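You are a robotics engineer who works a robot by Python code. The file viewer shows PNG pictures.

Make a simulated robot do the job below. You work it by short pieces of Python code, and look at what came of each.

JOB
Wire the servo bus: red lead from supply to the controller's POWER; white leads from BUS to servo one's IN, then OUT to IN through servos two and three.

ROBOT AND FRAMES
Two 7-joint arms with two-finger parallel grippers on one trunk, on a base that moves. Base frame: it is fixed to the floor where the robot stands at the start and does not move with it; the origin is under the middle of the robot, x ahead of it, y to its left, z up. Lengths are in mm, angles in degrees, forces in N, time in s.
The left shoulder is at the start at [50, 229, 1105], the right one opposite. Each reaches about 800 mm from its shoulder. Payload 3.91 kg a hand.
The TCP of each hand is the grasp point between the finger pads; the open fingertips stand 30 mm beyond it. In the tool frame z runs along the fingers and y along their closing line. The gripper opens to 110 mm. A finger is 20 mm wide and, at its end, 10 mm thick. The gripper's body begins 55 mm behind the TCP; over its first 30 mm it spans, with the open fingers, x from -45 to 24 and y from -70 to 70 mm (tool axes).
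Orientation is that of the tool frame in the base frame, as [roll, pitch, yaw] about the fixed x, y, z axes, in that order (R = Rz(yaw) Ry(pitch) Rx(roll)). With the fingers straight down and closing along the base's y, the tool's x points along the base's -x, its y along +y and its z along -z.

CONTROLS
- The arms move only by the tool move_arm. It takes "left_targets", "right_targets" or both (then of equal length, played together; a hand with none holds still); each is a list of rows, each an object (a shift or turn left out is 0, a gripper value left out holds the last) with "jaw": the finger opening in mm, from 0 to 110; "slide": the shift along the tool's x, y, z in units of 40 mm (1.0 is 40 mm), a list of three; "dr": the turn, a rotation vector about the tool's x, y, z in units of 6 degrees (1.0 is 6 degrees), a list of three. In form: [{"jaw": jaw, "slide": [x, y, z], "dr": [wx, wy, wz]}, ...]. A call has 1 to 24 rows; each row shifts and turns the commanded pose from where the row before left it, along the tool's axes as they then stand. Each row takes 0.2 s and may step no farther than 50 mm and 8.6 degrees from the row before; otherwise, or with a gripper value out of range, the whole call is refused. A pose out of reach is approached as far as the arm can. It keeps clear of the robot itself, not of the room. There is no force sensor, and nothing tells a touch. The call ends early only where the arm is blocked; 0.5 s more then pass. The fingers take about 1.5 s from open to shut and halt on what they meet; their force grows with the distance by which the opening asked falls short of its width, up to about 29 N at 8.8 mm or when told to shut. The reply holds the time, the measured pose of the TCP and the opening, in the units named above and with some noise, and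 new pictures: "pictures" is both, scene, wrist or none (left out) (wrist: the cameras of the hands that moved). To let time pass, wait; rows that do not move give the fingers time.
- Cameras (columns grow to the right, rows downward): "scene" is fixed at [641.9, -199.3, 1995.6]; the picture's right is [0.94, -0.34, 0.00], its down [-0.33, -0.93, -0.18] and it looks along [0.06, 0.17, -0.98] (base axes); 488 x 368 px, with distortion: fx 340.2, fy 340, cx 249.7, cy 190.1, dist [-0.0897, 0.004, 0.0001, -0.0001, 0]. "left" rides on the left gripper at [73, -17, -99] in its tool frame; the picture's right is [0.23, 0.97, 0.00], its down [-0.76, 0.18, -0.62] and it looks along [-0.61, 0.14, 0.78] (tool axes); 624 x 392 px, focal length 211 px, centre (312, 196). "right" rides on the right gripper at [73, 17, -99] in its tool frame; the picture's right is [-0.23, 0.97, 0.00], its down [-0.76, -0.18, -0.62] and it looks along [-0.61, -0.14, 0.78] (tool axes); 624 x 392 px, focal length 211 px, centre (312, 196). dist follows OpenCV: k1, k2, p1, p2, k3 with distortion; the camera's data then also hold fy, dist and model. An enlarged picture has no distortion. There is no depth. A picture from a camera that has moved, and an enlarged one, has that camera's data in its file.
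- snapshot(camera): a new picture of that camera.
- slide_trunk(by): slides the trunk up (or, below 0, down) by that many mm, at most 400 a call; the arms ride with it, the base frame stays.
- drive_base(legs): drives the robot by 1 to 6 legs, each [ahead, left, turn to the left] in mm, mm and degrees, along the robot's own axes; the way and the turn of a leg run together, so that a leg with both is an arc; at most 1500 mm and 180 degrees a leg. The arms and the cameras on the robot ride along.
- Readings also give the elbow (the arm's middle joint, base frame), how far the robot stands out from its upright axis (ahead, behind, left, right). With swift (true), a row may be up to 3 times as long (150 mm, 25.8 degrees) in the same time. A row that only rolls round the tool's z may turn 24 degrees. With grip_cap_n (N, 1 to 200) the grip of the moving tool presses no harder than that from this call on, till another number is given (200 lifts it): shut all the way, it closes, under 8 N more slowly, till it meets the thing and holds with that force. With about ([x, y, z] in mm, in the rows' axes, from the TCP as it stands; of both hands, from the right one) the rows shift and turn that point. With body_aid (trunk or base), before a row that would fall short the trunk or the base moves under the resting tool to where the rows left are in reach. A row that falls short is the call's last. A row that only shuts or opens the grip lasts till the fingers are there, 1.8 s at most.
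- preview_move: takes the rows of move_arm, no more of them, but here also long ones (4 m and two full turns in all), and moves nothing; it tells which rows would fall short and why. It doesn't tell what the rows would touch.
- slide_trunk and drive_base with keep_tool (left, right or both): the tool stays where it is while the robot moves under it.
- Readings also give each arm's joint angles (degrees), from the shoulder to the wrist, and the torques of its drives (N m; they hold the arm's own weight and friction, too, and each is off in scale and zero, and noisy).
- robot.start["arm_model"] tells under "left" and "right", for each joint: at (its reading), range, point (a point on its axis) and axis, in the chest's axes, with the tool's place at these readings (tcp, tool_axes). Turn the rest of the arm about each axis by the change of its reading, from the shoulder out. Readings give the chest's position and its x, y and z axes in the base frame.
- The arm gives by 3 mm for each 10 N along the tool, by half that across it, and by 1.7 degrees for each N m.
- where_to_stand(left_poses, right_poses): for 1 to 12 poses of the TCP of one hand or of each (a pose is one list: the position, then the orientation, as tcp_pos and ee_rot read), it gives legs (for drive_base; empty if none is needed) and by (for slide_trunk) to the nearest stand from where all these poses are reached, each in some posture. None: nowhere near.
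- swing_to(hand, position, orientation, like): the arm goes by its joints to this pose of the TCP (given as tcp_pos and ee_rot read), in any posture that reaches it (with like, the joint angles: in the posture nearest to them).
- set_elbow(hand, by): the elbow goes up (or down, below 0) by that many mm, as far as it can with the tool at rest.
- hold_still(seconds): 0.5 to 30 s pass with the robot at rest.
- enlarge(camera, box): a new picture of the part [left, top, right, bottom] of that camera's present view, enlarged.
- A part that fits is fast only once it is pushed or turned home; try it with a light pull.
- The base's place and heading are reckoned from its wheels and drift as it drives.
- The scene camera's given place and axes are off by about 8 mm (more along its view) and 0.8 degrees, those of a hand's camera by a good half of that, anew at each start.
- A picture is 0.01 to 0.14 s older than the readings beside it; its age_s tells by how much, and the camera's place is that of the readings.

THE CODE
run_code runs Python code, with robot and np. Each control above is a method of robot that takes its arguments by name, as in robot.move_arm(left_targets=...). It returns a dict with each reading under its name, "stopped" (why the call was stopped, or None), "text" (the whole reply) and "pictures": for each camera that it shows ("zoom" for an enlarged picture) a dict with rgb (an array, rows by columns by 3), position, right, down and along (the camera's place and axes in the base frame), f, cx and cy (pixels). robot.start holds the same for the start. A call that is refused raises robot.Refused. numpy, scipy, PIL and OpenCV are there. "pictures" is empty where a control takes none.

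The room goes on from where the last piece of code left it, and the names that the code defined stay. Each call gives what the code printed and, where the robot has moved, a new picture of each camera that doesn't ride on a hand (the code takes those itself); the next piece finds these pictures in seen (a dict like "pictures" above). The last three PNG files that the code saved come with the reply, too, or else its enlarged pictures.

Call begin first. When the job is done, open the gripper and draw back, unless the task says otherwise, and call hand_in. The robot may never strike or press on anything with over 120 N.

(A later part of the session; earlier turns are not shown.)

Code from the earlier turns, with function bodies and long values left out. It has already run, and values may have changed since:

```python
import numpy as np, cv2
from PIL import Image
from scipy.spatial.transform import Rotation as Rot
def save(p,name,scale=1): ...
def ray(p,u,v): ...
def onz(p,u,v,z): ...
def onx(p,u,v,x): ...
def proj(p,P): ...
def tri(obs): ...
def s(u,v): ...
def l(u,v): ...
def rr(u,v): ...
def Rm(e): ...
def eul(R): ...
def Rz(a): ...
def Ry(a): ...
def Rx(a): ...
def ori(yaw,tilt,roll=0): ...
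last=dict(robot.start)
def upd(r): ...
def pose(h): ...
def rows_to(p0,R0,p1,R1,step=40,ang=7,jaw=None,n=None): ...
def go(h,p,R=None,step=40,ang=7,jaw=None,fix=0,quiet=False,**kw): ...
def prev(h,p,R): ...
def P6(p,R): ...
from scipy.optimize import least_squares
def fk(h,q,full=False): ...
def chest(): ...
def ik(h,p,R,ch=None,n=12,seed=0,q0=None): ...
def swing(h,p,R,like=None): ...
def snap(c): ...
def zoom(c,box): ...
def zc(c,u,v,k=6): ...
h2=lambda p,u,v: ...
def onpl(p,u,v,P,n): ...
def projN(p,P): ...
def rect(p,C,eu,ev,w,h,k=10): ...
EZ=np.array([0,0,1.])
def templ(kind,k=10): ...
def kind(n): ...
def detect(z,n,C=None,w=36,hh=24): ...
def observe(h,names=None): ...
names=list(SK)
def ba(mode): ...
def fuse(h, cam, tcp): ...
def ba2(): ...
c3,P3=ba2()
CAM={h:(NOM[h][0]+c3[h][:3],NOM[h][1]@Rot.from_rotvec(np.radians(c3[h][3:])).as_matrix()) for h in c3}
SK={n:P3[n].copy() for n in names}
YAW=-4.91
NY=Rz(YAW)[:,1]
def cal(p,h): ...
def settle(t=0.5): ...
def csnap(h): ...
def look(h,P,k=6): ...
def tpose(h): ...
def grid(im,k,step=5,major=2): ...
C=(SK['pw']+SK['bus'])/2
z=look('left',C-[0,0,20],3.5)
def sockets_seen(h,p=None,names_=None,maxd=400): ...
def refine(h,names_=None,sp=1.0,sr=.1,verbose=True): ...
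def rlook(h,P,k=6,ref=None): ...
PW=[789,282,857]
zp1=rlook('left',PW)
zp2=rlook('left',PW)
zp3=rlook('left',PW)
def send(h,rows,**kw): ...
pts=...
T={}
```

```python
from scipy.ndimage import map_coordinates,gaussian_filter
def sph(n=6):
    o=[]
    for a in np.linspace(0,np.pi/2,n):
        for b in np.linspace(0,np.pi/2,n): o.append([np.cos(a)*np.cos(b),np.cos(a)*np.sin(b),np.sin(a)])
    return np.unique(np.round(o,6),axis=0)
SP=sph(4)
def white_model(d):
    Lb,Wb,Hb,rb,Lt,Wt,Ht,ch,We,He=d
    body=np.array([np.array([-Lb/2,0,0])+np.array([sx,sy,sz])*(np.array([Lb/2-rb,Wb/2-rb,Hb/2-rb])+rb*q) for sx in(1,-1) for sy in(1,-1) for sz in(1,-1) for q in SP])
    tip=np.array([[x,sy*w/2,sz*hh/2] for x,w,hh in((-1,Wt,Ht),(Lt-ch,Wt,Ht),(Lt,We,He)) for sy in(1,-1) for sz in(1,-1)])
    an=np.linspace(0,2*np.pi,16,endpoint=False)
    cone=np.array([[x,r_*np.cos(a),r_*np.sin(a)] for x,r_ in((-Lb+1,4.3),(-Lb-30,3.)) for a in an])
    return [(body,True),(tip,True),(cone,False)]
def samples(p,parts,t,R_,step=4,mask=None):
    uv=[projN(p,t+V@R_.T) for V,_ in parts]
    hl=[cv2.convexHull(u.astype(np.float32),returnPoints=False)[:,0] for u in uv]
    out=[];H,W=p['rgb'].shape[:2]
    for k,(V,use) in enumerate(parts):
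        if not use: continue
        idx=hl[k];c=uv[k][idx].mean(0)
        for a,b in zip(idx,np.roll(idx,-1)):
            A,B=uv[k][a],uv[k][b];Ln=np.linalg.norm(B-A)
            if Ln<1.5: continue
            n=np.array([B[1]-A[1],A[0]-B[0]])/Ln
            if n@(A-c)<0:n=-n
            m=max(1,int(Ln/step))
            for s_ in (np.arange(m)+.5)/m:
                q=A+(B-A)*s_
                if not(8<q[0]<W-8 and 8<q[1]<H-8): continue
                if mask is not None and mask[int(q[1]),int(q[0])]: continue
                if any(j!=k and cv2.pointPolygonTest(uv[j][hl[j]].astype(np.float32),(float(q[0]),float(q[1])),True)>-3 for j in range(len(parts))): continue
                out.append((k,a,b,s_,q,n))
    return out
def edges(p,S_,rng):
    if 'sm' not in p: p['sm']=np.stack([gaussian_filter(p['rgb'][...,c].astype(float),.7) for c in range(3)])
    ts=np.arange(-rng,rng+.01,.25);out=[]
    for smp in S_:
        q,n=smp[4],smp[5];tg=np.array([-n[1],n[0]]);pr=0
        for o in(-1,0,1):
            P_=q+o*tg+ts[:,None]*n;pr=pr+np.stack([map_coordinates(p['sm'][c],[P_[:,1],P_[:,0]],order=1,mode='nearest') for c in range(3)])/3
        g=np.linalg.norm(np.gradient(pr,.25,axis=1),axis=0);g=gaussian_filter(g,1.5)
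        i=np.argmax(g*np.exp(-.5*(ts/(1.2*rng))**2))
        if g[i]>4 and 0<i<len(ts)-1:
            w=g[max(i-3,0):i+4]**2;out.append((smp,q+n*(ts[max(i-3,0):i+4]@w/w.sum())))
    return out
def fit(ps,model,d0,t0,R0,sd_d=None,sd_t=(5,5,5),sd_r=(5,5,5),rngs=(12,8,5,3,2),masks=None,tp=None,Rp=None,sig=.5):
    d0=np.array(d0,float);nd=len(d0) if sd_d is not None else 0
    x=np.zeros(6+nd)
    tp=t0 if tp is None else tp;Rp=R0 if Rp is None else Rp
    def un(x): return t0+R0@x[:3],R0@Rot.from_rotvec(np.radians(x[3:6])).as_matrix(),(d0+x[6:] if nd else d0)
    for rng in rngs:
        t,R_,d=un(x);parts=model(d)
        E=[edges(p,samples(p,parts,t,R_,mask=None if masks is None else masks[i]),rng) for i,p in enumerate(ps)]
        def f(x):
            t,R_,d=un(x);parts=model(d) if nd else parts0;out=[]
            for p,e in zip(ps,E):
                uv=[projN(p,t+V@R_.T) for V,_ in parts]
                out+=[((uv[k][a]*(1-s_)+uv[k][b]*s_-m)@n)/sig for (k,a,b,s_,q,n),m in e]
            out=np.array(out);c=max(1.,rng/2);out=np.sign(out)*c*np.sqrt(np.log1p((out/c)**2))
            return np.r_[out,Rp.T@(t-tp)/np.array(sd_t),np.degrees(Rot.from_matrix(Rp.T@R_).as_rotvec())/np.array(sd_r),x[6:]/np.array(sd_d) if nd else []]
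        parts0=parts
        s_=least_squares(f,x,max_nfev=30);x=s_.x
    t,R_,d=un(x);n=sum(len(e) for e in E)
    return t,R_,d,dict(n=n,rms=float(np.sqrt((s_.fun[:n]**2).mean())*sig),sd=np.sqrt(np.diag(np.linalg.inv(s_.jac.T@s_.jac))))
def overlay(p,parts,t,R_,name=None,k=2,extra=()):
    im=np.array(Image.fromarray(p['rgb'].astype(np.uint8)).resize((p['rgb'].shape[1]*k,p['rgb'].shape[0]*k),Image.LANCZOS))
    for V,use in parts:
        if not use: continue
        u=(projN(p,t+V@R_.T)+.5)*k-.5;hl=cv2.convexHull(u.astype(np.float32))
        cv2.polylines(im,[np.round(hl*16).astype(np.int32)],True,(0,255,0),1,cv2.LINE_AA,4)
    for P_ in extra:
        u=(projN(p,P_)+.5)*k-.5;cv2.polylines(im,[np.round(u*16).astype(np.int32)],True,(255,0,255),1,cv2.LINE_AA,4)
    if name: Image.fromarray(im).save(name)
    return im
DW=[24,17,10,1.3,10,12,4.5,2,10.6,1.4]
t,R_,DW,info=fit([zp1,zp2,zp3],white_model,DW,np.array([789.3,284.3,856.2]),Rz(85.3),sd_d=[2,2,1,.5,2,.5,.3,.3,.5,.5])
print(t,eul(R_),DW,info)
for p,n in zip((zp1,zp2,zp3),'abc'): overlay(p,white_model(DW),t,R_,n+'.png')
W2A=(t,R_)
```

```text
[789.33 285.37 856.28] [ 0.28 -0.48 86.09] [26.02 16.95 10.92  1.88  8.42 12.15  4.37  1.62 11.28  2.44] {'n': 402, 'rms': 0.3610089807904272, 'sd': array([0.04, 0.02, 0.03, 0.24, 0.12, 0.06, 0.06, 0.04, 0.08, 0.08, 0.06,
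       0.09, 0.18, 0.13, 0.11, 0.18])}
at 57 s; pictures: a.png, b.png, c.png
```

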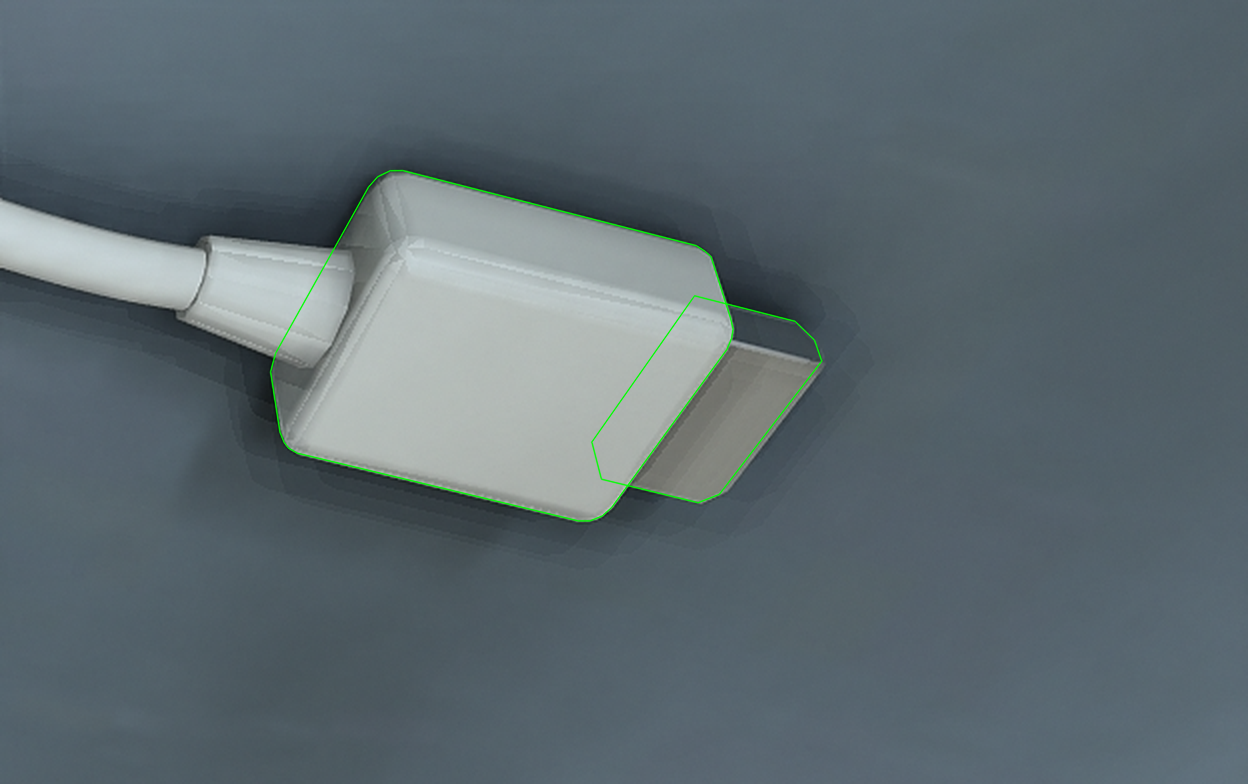

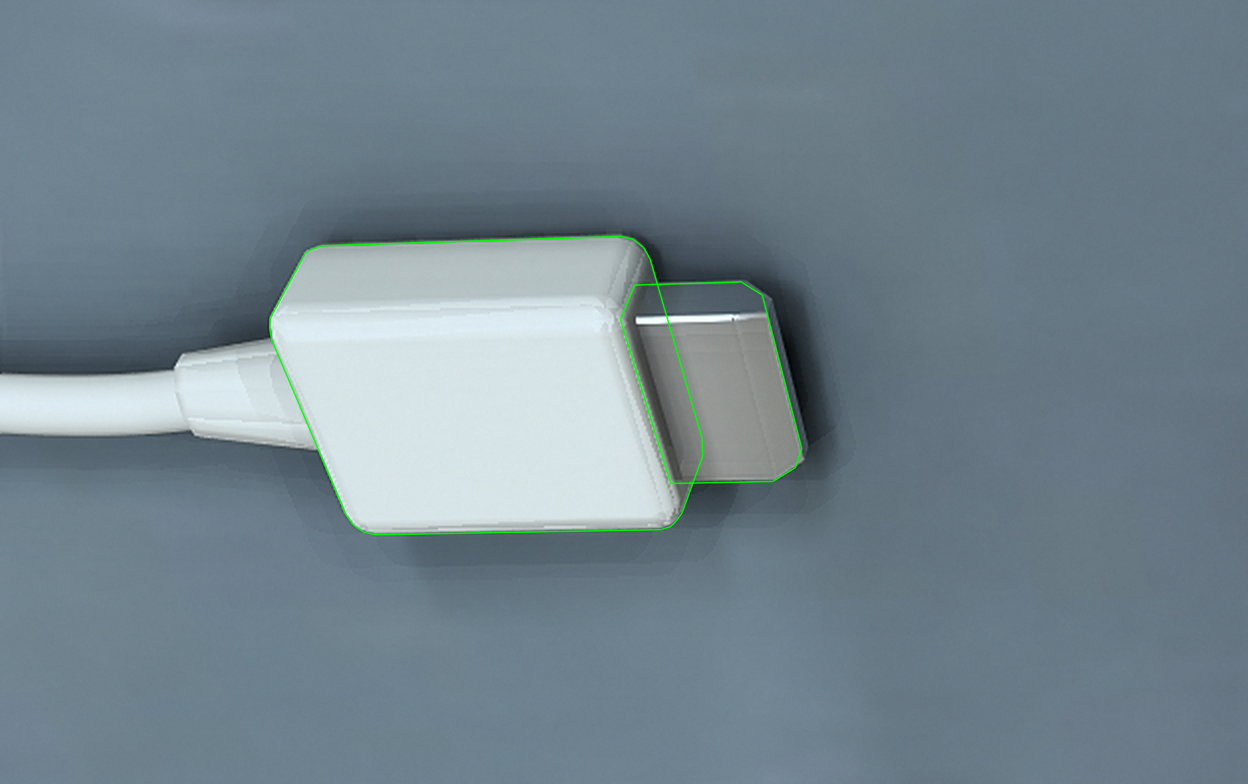

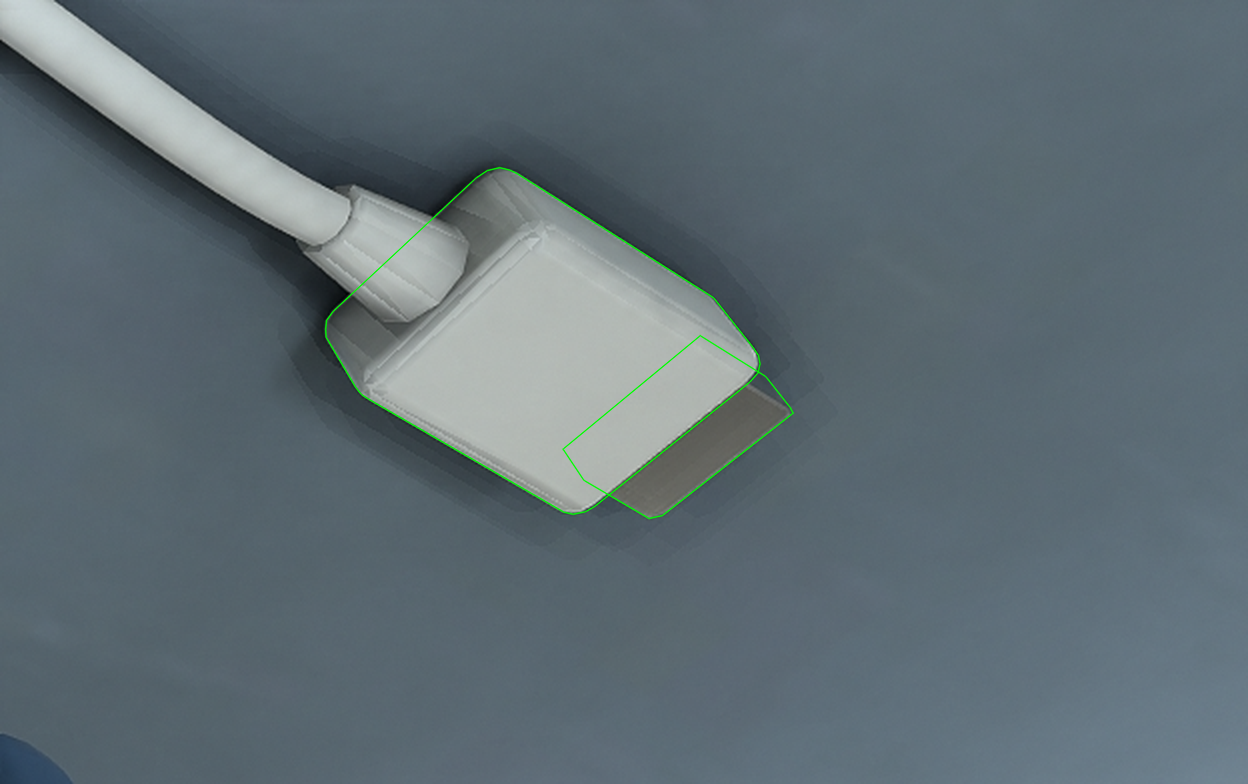

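```python
DW=np.array([26,17,11,1.9,9,12,4.5,2,10.6,1.5]);ZT=850.7
def jaw(h,w,**kw):
    r=send(h,[{'jaw':float(w)}],**kw);settle(.5);print('jaw',last[h+'_gripper_width']);return r
def fingers(h,p,w=None):
    w=last[h+'_gripper_width'] if w is None else w
    pp,RR=p['tool'];out=[]
    for s_ in(1,-1):
        out.append(pp+np.array([[-10,s_*w/2,-20],[-10,s_*w/2,30],[10,s_*w/2,30],[10,s_*w/2,-20]])@RR.T)
        out.append(pp+np.array([[10,s_*w/2,-20],[10,s_*w/2,30],[10,s_*(w/2+10),30],[10,s_*(w/2+10),-20]])@RR.T)
    return out
def lookT(h,q=(0,0,25),k=6):
    p=csnap(h);pp,RR=p['tool'];u,v=projN(p,pp+RR@np.array(q,float));return cal(zc(h,u,v,k),h)
go('left',[780,200,1000],ori(YAW,20))
for h in('left','right'):
    jaw(h,17);z=lookT(h,(0,0,18),4);overlay(z,[],None,None,h+'.png',extra=fingers(h,z))
```

```text
NOTE ["left joints allow a turn about the tool's z of: [40.0, -310.0]"]
left at [ 779.3  198.3 1001.3] err [-0.7 -1.7  1.3] rot err [ 0.07 -0.31 -0.06] w 109.7
NOTE ["left joints allow a turn about the tool's z of: [40.0, -310.0]"]
jaw 16.7
NOTE ["right joints allow a turn about the tool's z of: [290.0, -50.0]"]
jaw 16.5
at 62 s; pictures: scene, left.png, right.png
```

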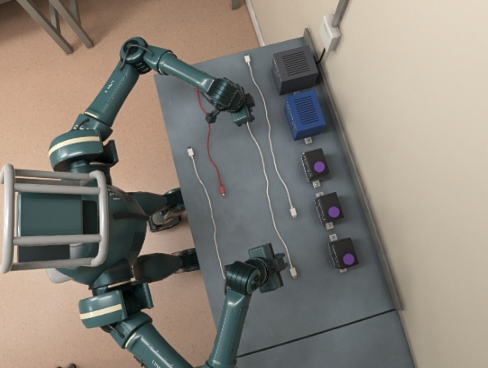

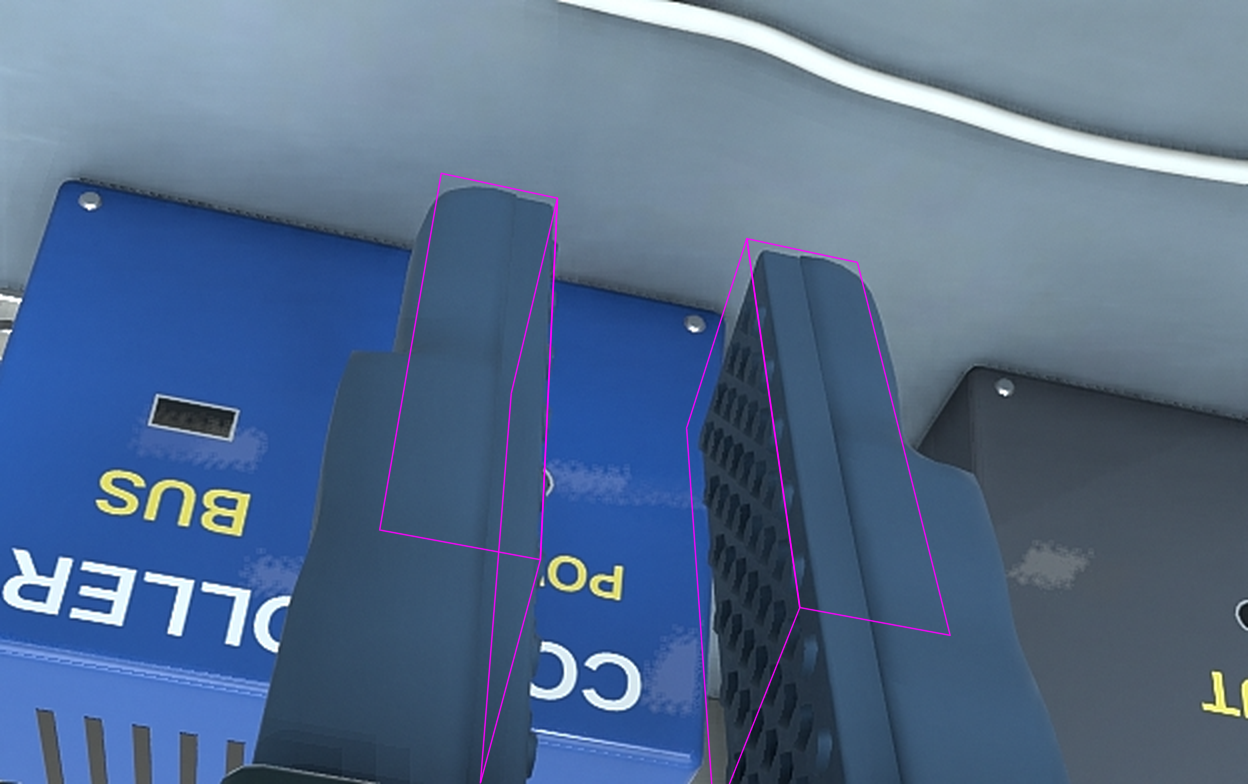

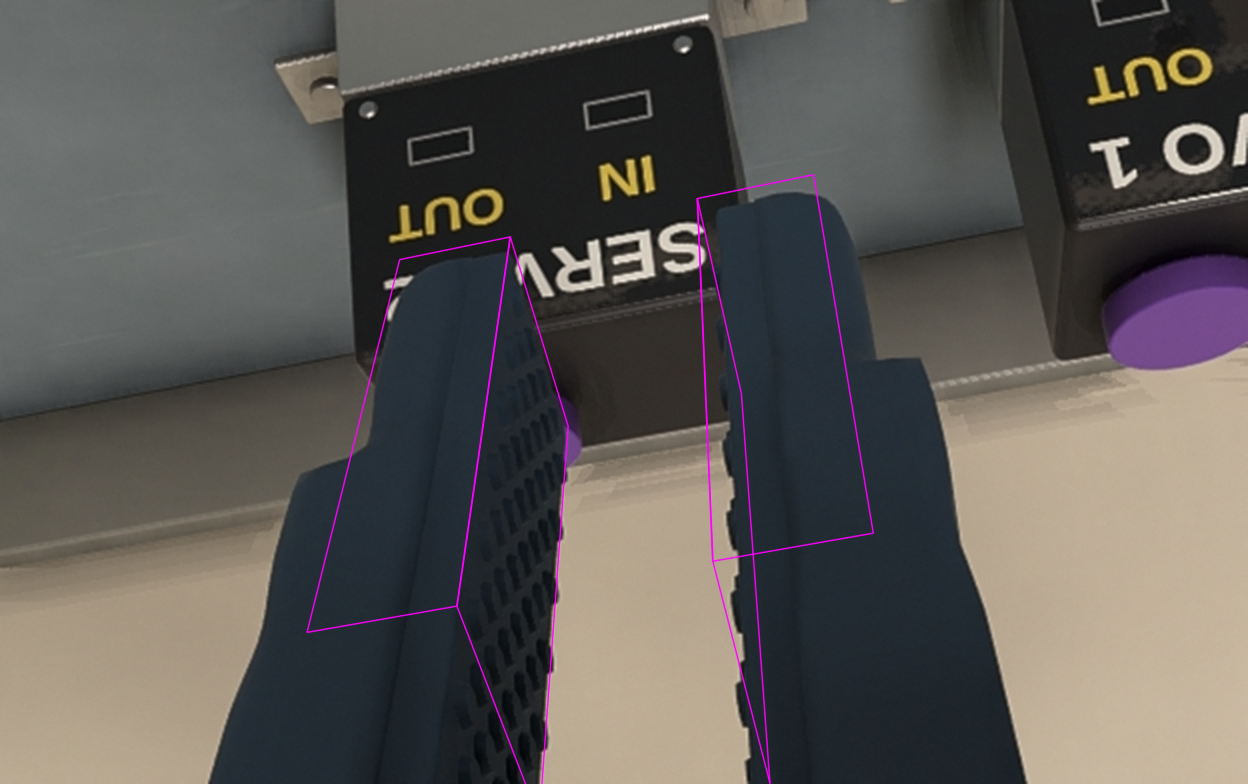

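```python
def send(h,rows,**kw):
    for i in range(0,len(rows),24):
        r=upd(robot.move_arm(**{h+'_targets':rows[i:i+24]},**kw))
        extra=[x for x in r['text'].split('\n') if not x.startswith(('t:','left_','right_','trunk tr','robot x','stands out','chest','left joints allow','right joints allow'))]
        if extra: print('NOTE',extra);r['short']=True;break
        if r.get('stopped'): break
    return r
TILT=20
L_=[('right',[754,-312,880],-95),('right',[560,-790,880],-110),('right',[825,-125,880],-95),('right',[760,-450,880],-100),('right',[755,-200,880],85),('right',[540,-397,880],-95),('right',[875,-143,925],-5),('right',[858,-332,925],-5),
('left',[658,434,880],85),('left',[625,33,880],-95),('left',[835,130,880],85),('left',[562,198,880],85),('left',[915,336,925],-5),('left',[900,136,925],-5),('left',[887,6,925],-5)]
for h,p,y in L_:
    print(h,p,y)
    for o in ik(h,p,ori(y,TILT),n=8)[:3]: print('     ',round(o[0]),o[1].round(),o[2].round())
```

```text
right [754, -312, 880] -95
      26 [  96.   34. -109.   78.  -96.   89.  -46.] [ 516. -408. 1131.]
      26 [  96.   34. -109.   78.   84.  -89.  134.] [ 516. -408. 1130.]
      0 [  48.  -14.   15.   78.  -46. -115.   68.] [ 502. -177.  920.]
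right [560, -790, 880] -110
      33 [ 73.  69. -72.  35.  66. -80.  73.] [ 364. -523. 1078.]
      33 [ 76.  36.  77.  35. -78. -76.  38.] [ 479. -447. 1054.]
      33 [  76.   70.  -77.   35. -112.   79. -107.] [ 364. -523. 1082.]
right [825, -125, 880] -95
      18 [ 86.  -5. -95.  33.  76. -97. 128.] [ 571. -209. 1087.]
      18 [  89.   -5. -103.   33.  -95.   94.  -51.] [ 571. -207. 1098.]
      8 [  74.   -8.  -52.   33.   31. -107.  121.] [ 562. -193. 1038.]
right [760, -450, 880] -100
      27 [  92.   44. -105.   65. -101.   88.  -62.] [ 483. -450. 1114.]
      24 [ 88.  44. -97.  65.  75. -91. 118.] [ 481. -451. 1100.]
      13 [  58.   -7.   36.   65.  -55. -102.   58.] [ 535. -228.  961.]
right [755, -200, 880] 85
      44 [ 88.  39. -97.  81. -74.  69. 128.] [ 501. -429. 1099.]
right [540, -397, 880] -95
      16 [  87.   77.  -97.  128. -109.   98.  -38.] [ 328. -535. 1101.]
      16 [-39. 121.  18. 128.  82. -72. 148.] [ 361. -502. 1225.]
      0 [  30.  -23.   33.  128.  -60. -115.   26.] [ 428. -134.  865.]
right [875, -143, 925] -5
      37 [ 87.  14. -86.  56.  72. -77.  45.] [ 563. -308. 1097.]
      36 [  93.   13.  -97.   56.  -98.   72. -134.] [ 563. -307. 1122.]
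      19 [ 67.   2. -36.  56.  26. -96.  29.] [ 552. -252. 1001.]
right [858, -332, 925] -5
      40 [ 85.  37. -81.  63.  75. -75.  28.] [ 508. -420. 1089.]
      21 [  92.   37.  -94.   63.  -97.   70. -151.] [ 508. -421. 1115.]
      15 [  60.   -5.   20.   63.  -17. -100.  -15.] [ 540. -231.  972.]
left [658, 434, 880] 85
      28 [-38. 118.  13. 109.  85. -68. 126.] [ 425.  487. 1216.]
      22 [  81.   79.  -90.  109. -112.   93.  -60.] [ 395.  520. 1098.]
      8 [  46.  -15.   49.  109.  -59. -104.   19.] [519. 145. 908.]
left [625, 33, 880] -95
      10 [  64.   37.  -69.  115. -101.   83.  162.] [ 543.  380. 1001.]
      10 [ 105.   35. -117.  115.  -80.   49.  162.] [ 564.  370. 1168.]
left [835, 130, 880] 85
      24 [  93.   14. -108.   55.  -93.   91.  -49.] [ 605.  256. 1119.]
      22 [  90.   14. -102.   55.   82.  -93.  131.] [ 605.  259. 1106.]
      3 [ 58. -20.  13.  55. 135. 110. -97.] [545. 102. 969.]
left [562, 198, 880] 85
      11 [ 103.   46. -116.  133.  -96.   92.   -5.] [ 536.  418. 1153.]
      0 [  78.   50.  -89.  133.   76. -109.  172.] [ 523.  432. 1065.]
left [915, 336, 925] -5
      40 [ 83.  41. -76.  52.  77. -75.   9.] [ 555.  395. 1084.]
      15 [ 96.  -8. 106.  52. -90. -68. -46.] [ 601.  176. 1138.]
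      15 [ 83.  -8.  75.  52. -62. -81. -43.] [ 601.  176. 1076.]
left [900, 136, 925] -5
      39 [ 86.  25. -84.  61.  73. -76.  36.] [ 592.  318. 1093.]
      29 [  92.   25.  -96.   61.  -98.   70. -143.] [ 592.  318. 1119.]
      18 [ 63.  10. -29.  61.  27. -97.  19.] [580. 251. 987.]
left [887, 6, 925] -5
      30 [ 87.   7. -86.  51.  72. -77.  44.] [ 606.  221. 1097.]
      30 [  92.    7.  -97.   51.  -98.   72. -134.] [ 606.  220. 1120.]
      24 [ 72.   1. -48.  51.  37. -91.  34.] [ 594.  191. 1027.]
at 62 s; pictures: none, as the robot has not moved
```

```python
for h,p in (('left',[720,270,1120]),('right',[680,-330,1120])):
    go(h,p,ori(YAW,TILT),jaw=40)
    sol=[o for o in ik(h,p,ori(YAW,TILT),n=10) if o[1][4]>0 and o[1][5]<0 and o[1][2]<0]
    print([(round(o[0]),o[1].round()) for o in sol])
    try: swing(h,p,ori(YAW,TILT),sol[0][1])
    except robot.Refused as e: print(e)
```

```text
left at [ 721.8  267.7 1120.8] err [ 1.8 -2.3  0.8] rot err [ 0.09 -0.01 -0.16] w 39.5
[(20, array([121.,  61., -93., 104.,  97., -95.,  42.]))]
left [719.0, 270.4, 1120.0] [-179.8, 20.1, 175.3] [117.1, 61.6, -88.9, 103.4, 95.3, -96.2, 41.8] [459.6, 475.4, 1185.5]
right at [ 678.7 -328.2 1121.2] err [-1.3  1.8  1.2] rot err [ 0.15  0.59 -0.06] w 39.8
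[(21, array([120.,  60., -94., 103.,  96., -94.,  44.]))]
right [681.7, -329.2, 1120.4] [-179.9, 20.0, 175.3] [119.2, 59.3, -91.6, 102.6, 95.8, -95.3, 43.9] [397.0, -499.0, 1190.9]
at 75 s; pictures: scene
```

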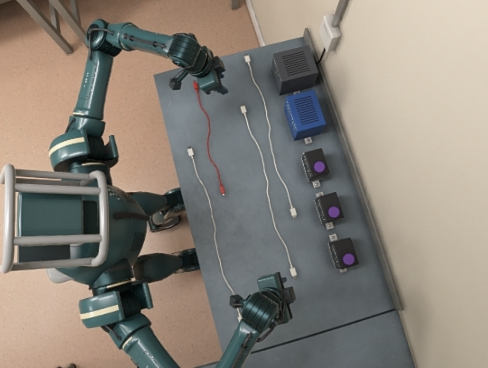

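```python
from scipy.optimize import minimize
def colmask(p,col):
    im=p['rgb'].astype(np.uint8);hsv=cv2.cvtColor(im,cv2.COLOR_RGB2HSV)
    if col=='white':
        g=im.min(2);bg=np.median(g);top=np.percentile(g,99)
        return (g>bg+.45*(top-bg))
    im=im.astype(int);return (im[...,0]>1.5*im[...,1])&(im[...,0]>1.5*im[...,2])&(im[...,0]>50)
def coarse(p,parts,t0,yaw0,col,zc_,span=25,yspan=20):
    m=colmask(p,col).astype(np.float32)*2-1;H,W=m.shape
    def score(x):
        t=np.array([x[0],x[1],zc_]);R_=Rz(x[2]);M=np.zeros((H,W),np.uint8)
        for V in parts:
            u=projN(p,t+V@R_.T);cv2.fillConvexPoly(M,np.round(cv2.convexHull(u.astype(np.float32))*16).astype(np.int32),1,shift=4)
        return -float(m[M>0].sum())
    c=[(score([t0[0]+dx,t0[1]+dy,yaw0]),t0[0]+dx,t0[1]+dy) for dx in np.arange(-span,span+1,4) for dy in np.arange(-span,span+1,4)]
    _,x,y=min(c);best=None
    for dyw in(-yspan,0,yspan):
        x0=np.array([x,y,yaw0+dyw]);r=minimize(score,x0,method='Nelder-Mead',options=dict(initial_simplex=np.vstack([x0,x0+np.diag([3,3,10])]),xatol=.1,fatol=2))
        if best is None or r.fun<best.fun:best=r
    return np.array([best.x[0],best.x[1],zc_]),best.x[2]
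def find_white(h,t0,yaw0,k=5,span=20,flat=True,name='a.png'):
    z=look(h,[t0[0],t0[1],ZT+5.5]-Rz(yaw0)[:,0]*10,k);parts=white_model(DW)
    t,yw=coarse(z,[parts[0][0]],t0,yaw0,'white',ZT+5.55,span)
    t,R_,_,info=fit([z],white_model,DW,t,Rz(yw),sd_t=(5,5,1),sd_r=(.5,.5,5) if flat else (8,8,8),rngs=(8,5,3,2))
    print('plug',t,eul(R_),'n',info['n'],'rms',round(info['rms'],2));overlay(z,parts,t,R_,name,extra=fingers(h,z))
    return t,R_,z
def grasp_pose(t,yaw,tilt=None,gx=-14,clear=1.0):
    tilt=TILT if tilt is None else tilt
    R_=ori(yaw,tilt);tipc=t+Rz(yaw)[:,0]*gx;tipc[2]=t[2]-5.55+clear+10*np.sin(np.radians(abs(tilt)))
    return tipc-30*R_[:,2],R_
gp,gR=grasp_pose(np.array([750,-325,ZT+5.55]),-95)
go('right',gp+[0,0,110],gR);go('right',gp+[0,0,45],gR);settle()
save(csnap('right'),'b.png',2)
t,R_,z=find_white('right',[750,-325],-95,k=4)
```

```text
right at [ 748.1 -301.4  993.3] err [-4.01 -0.57 -0.01] rot err [-0.11 -0.08 -0.27] w 39.8
right at [ 752.9 -300.4  927.6] err [ 0.79  0.43 -0.71] rot err [0.22 0.26 0.1 ] w 39.8
plug [ 744.44 -334.2   855.39] [ -0.14  -0.3  -94.17] n 88 rms 0.18
at 79 s; pictures: scene, b.png, a.png
```

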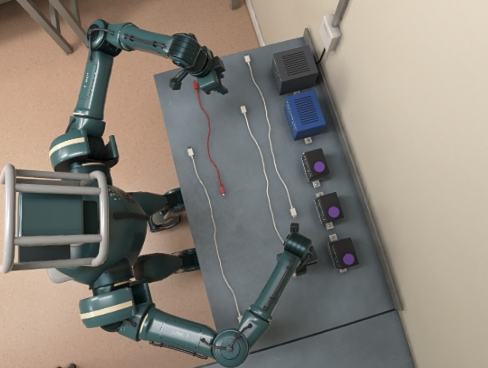

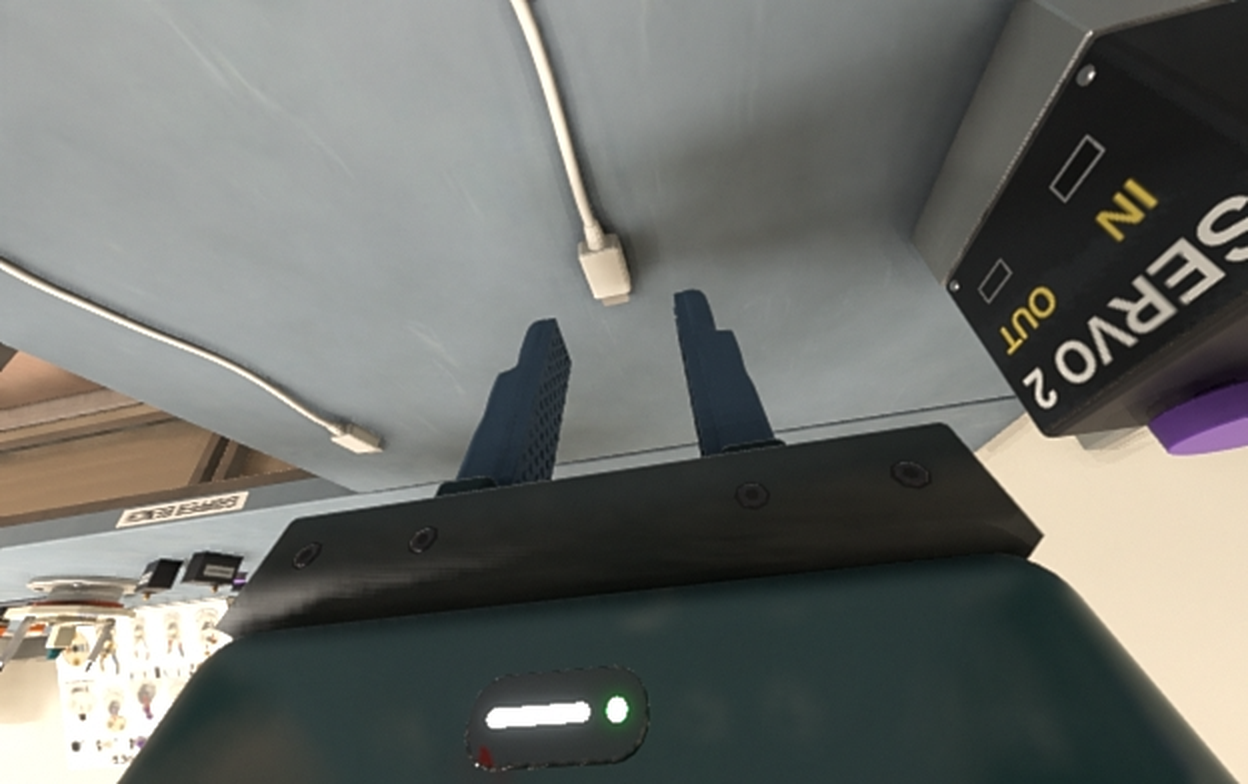

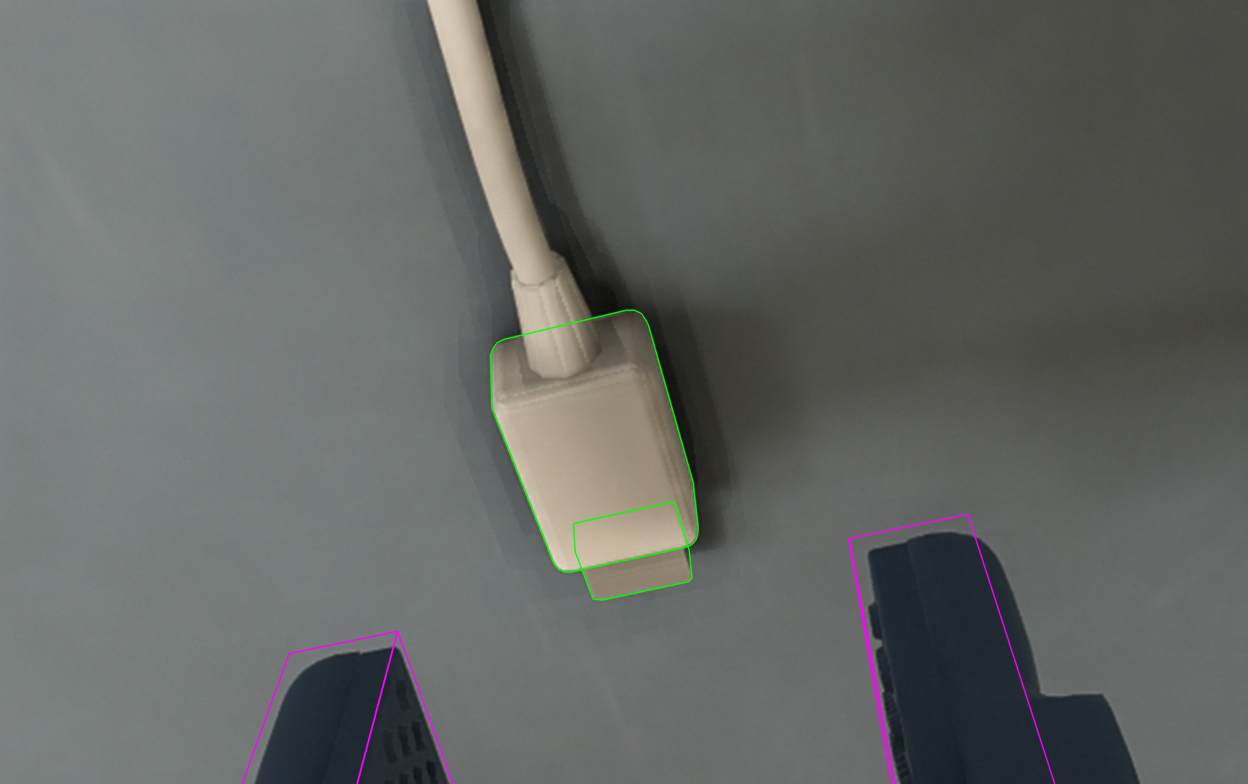

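```python
W2B=(t,R_)
pb=csnap('right')
for uv in [(215,587),(160,592),(80,592),(360,493),(1010,398),(560,463)]: print(uv,onz(*h2(pb,*uv),ZT))
go('right',[660,-480,1080],ori(-100,30),jaw=100);settle()
pb2=csnap('right');save(pb2,'b.png',2)
```

```text
(215, 587) [-111.85 -754.97  850.7 ]
(160, 592) [-208.75 -734.7   850.7 ]
(80, 592) [-272.61 -664.94  850.7 ]
(360, 493) [ 436.82 -502.64  850.7 ]
(1010, 398) [ 995.07 -555.01  850.7 ]
(560, 463) [ 634.72 -519.55  850.7 ]
right at [ 660.  -480.  1079.3] err [ 0.   0.  -0.7] rot err [ 0.28 -0.14 -0.15] w 99.9
at 82 s; pictures: scene, b.png
```

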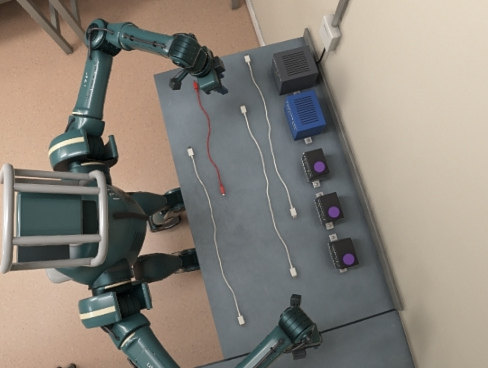

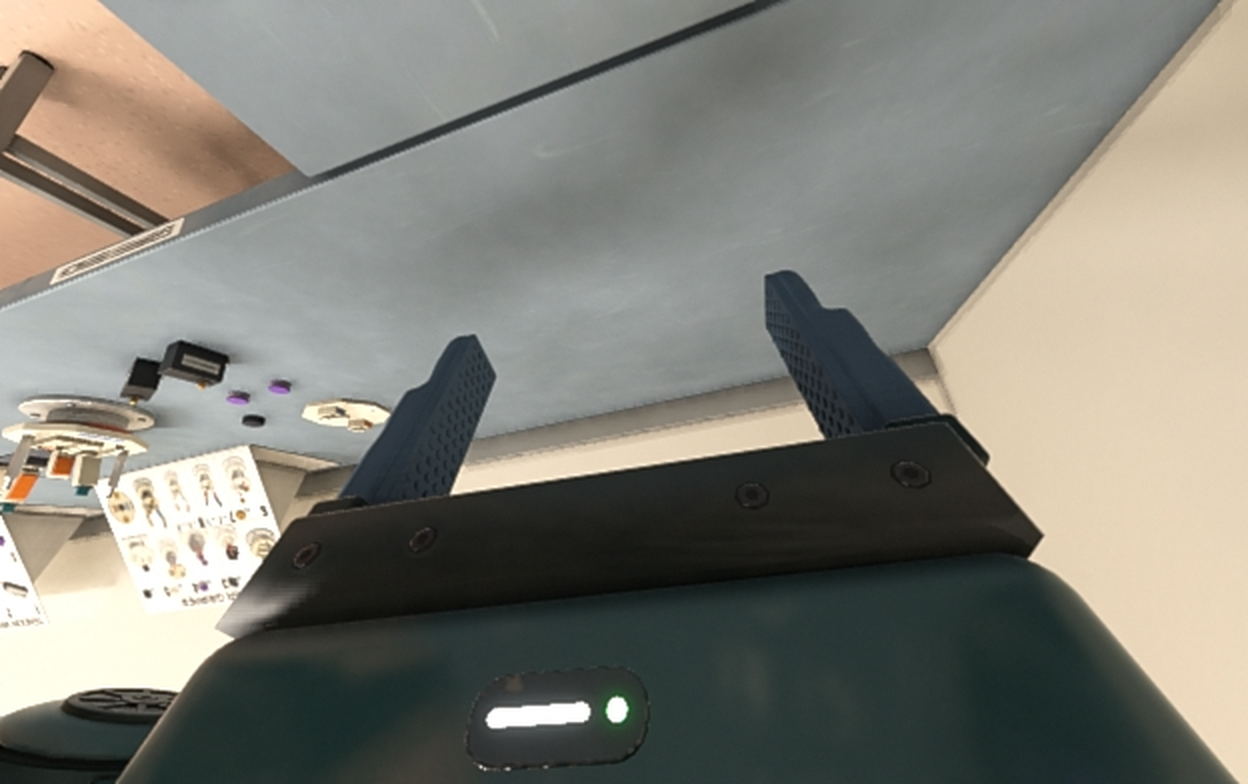

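```python
o1,d1=ray(*h2(pb,0,548));_,d2=ray(*h2(pb,355,494));n1=np.cross(d1,d2)
for uv in [(5,306),(320,183),(560,91)]:
    print(onpl(*h2(pb2,*uv),o1,n1), onz(*h2(pb2,*uv),ZT))
print('main corner',onz(*h2(pb2,305,177),ZT),'things',onz(*h2(pb2,385,408),ZT),onz(*h2(pb2,280,385),ZT))
def goT(h,p,R_=None,cur=None,step=40,ang=7,jaw=None,wait=True,**kw):
    p0,R0=cur if cur is not None else tpose(h)
    r=send(h,rows_to(p0,R0,np.array(p,float),R0 if R_ is None else R_,step,ang,jaw),**kw)
    if wait: settle()
    return r
def rel(h,d,step=40,**kw):
    p0,R0=pose(h);return send(h,rows_to(p0,R0,p0+np.array(d,float),R0,step),**kw)
def rerr(Ra,Rb): return np.degrees(Rot.from_matrix(Ra@Rb.T).as_rotvec())
t,R_=W2B
gp,gR=grasp_pose(t,eul(R_)[2])
go('right',gp+[0,0,60],gR,jaw=36);goT('right',gp+[0,0,14],gR)
t,R_,z=find_white('right',t,eul(R_)[2],k=5,span=6)
gp,gR=grasp_pose(t,eul(R_)[2]);print(gp-z['tool'][0],rerr(gR,z['tool'][1]))
```

```text
[  67.27 -483.    846.41] [  76.78 -481.3   850.7 ]
[ 432.34 -515.41  845.1 ] [ 437.56 -512.58  850.7 ]
[ 624.51 -533.8   843.82] [ 626.29 -529.89  850.7 ]
main corner [ 433.36 -504.77  850.7 ] things [ 124.01 -845.82  850.7 ] [  89.26 -707.69  850.7 ]
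right at [ 747.8 -312.2  940. ] err [ 1.59 -2.2  -2.45] rot err [-0.3   0.02 -0.13] w 36.4
code21:66: RuntimeWarning: Mean of empty slice.
  return t,R_,d,dict(n=n,rms=float(np.sqrt((s_.fun[:n]**2).mean())*sig),sd=np.sqrt(np.diag(np.linalg.inv(s_.jac.T@s_.jac))))
numpy/_core/_methods.py:144: RuntimeWarning: invalid value encountered in scalar divide
  ret = ret.dtype.type(ret / rcount)
plug [ 740.99 -366.28  856.25] [  0.     0.   -32.89] n 0 rms nan
[-25.13 -43.49 -15.02] [-0.23 -0.07 61.25]
at 85 s; pictures: scene, a.png
```

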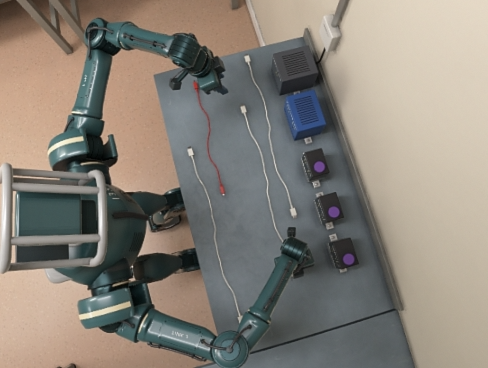

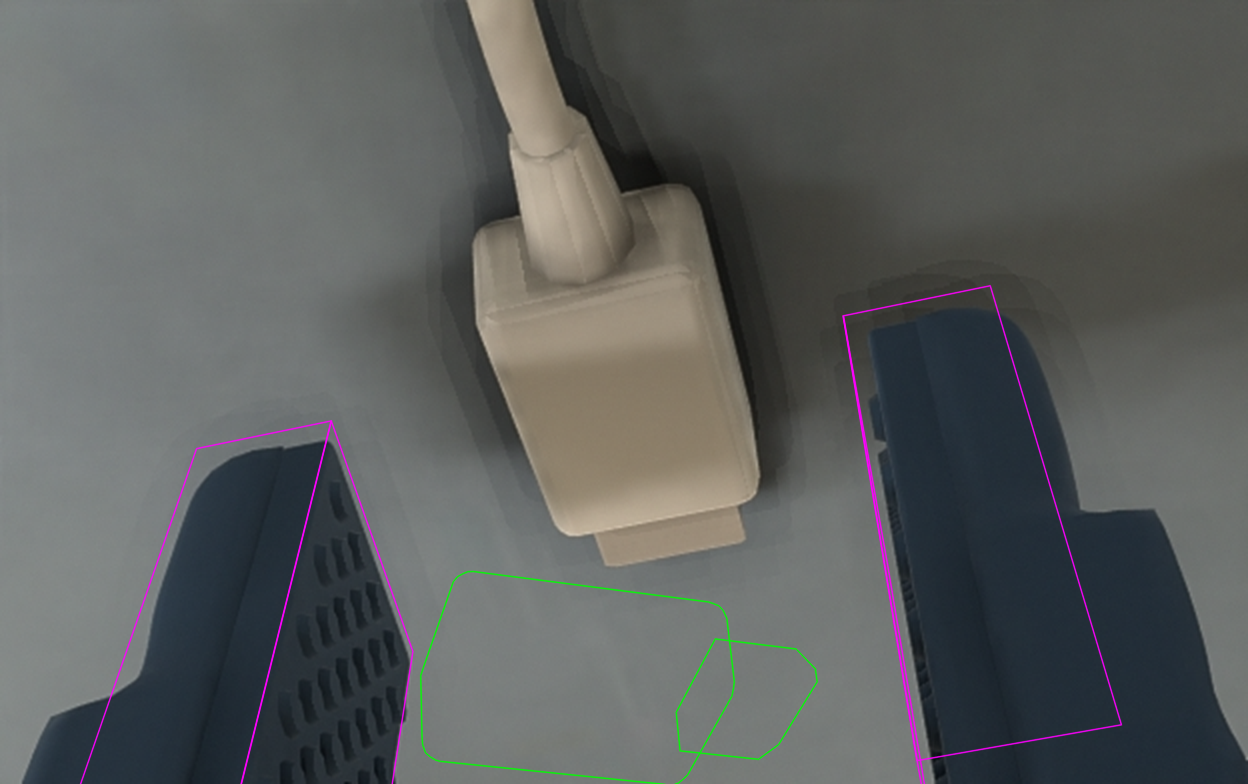

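```python
def colmask(p,col):
    im=p['rgb'].astype(float)
    if col=='white':
        g=(im[...,0]+5)/(im[...,2]+5);bg=np.median(g);return (g>bg*1.13)&(im.min(2)>70)
    return (im[...,0]>1.5*im[...,1])&(im[...,0]>1.5*im[...,2])&(im[...,0]>40)
def find_white(h,t0,yaw0,k=5,span=20,flat=True,name='a.png',z0=None):
    z0=ZT+5.55 if z0 is None else z0
    z=look(h,[t0[0],t0[1],z0]-Rz(yaw0)[:,0]*10,k);parts=white_model(DW)
    if span: t,yw=coarse(z,[parts[0][0]],t0,yaw0,'white',z0,span)
    else: t,yw=np.array([t0[0],t0[1],z0]),yaw0
    t,R_,_,info=fit([z],white_model,DW,t,Rz(yw),sd_t=(5,5,1),sd_r=(.5,.5,5) if flat else (8,8,8),rngs=(14,8,5,3,2))
    print('plug',t,eul(R_),'n',info['n'],'rms',round(info['rms'],2));overlay(z,parts,t,R_,name,extra=fingers(h,z))
    assert info['n']>40 and info['rms']<.8
    return t,R_,z
t,R_=W2B
t,R_,z=find_white('right',t,eul(R_)[2],k=5,span=0)
gp,gR=grasp_pose(t,eul(R_)[2]);print(gp-z['tool'][0],rerr(gR,z['tool'][1]))
assert np.linalg.norm(gp-z['tool'][0])<22
goT('right',gp+[0,0,1],gR,cur=z['tool'],step=8)
t,R_,z=find_white('right',t,eul(R_)[2],k=5,span=0)
gp,gR=grasp_pose(t,eul(R_)[2]);print(gp-z['tool'][0],rerr(gR,z['tool'][1]))
```

```text
plug [ 744.89 -334.98  856.23] [  0.18  -0.4  -94.06] n 117 rms 0.19
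[  0.85  -1.16 -15.03] [-0.23  0.05  0.08]
plug [ 744.97 -334.51  855.93] [  0.19  -0.3  -94.14] n 119 rms 0.16
[ 0.54  0.02 -1.39] [ 0.08 -0.08 -0.19]
at 86 s; pictures: scene, a.png
```

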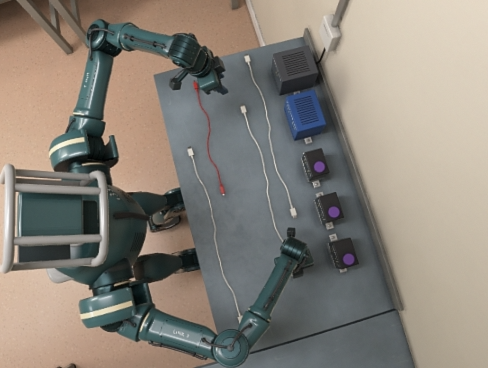

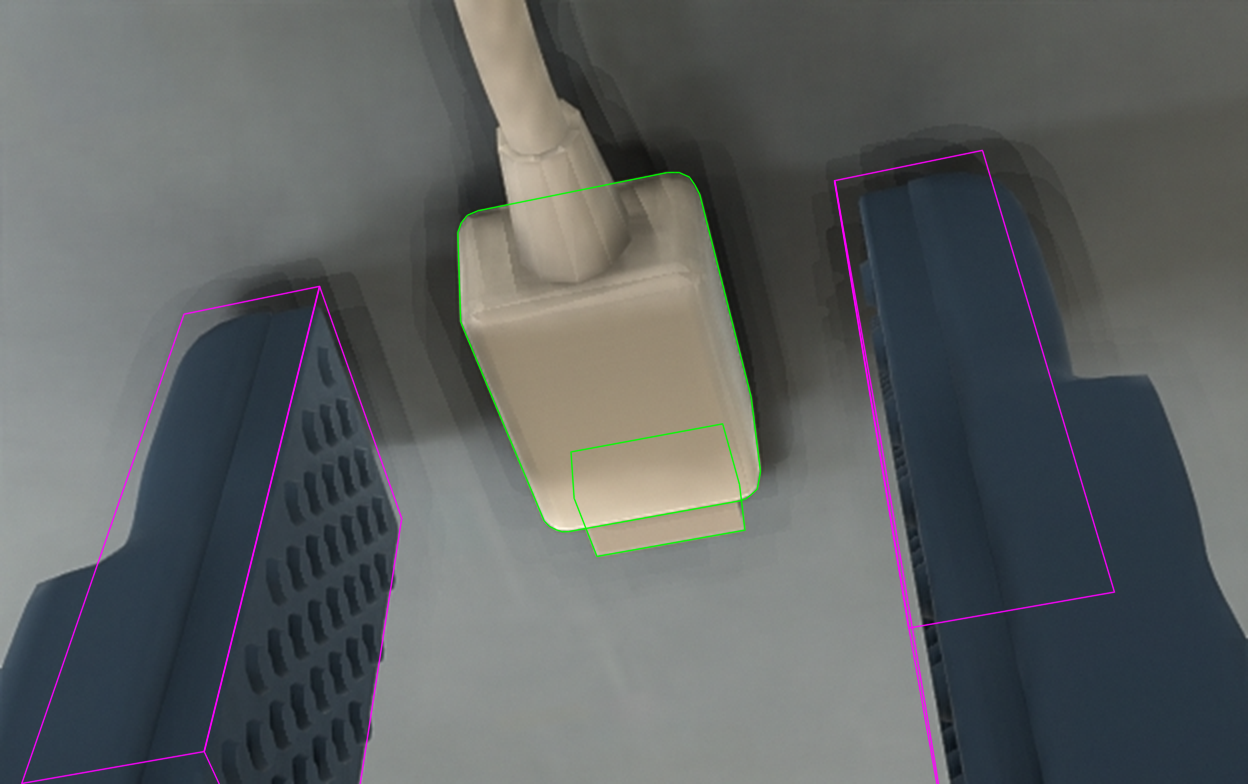

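```python
goT('right',gp,gR,cur=z['tool'])
jaw('right',0)
z0=lookT('right',(0,0,25),5)
rel('right',[0,0,20],step=10);settle()
z=lookT('right',(0,0,25),5)
pp,RR=z['tool'];G0=(gR.T@(t-gp),gR.T@R_);print(G0)
overlay(z,white_model(DW),pp+RR@G0[0],RR@G0[1],'a.png')
save(csnap('right'),'b.png',2)
prev('right',[580,-790,905],ori(-110,TILT))
```

```text
jaw 16.0
(array([-13.54,  -0.  ,  33.73]), array([[-0.94, -0.  , -0.34],
       [-0.  ,  1.  , -0.  ],
       [ 0.34, -0.  , -0.94]]))
every row is in reach
at 90 s; pictures: scene, a.png, b.png
```

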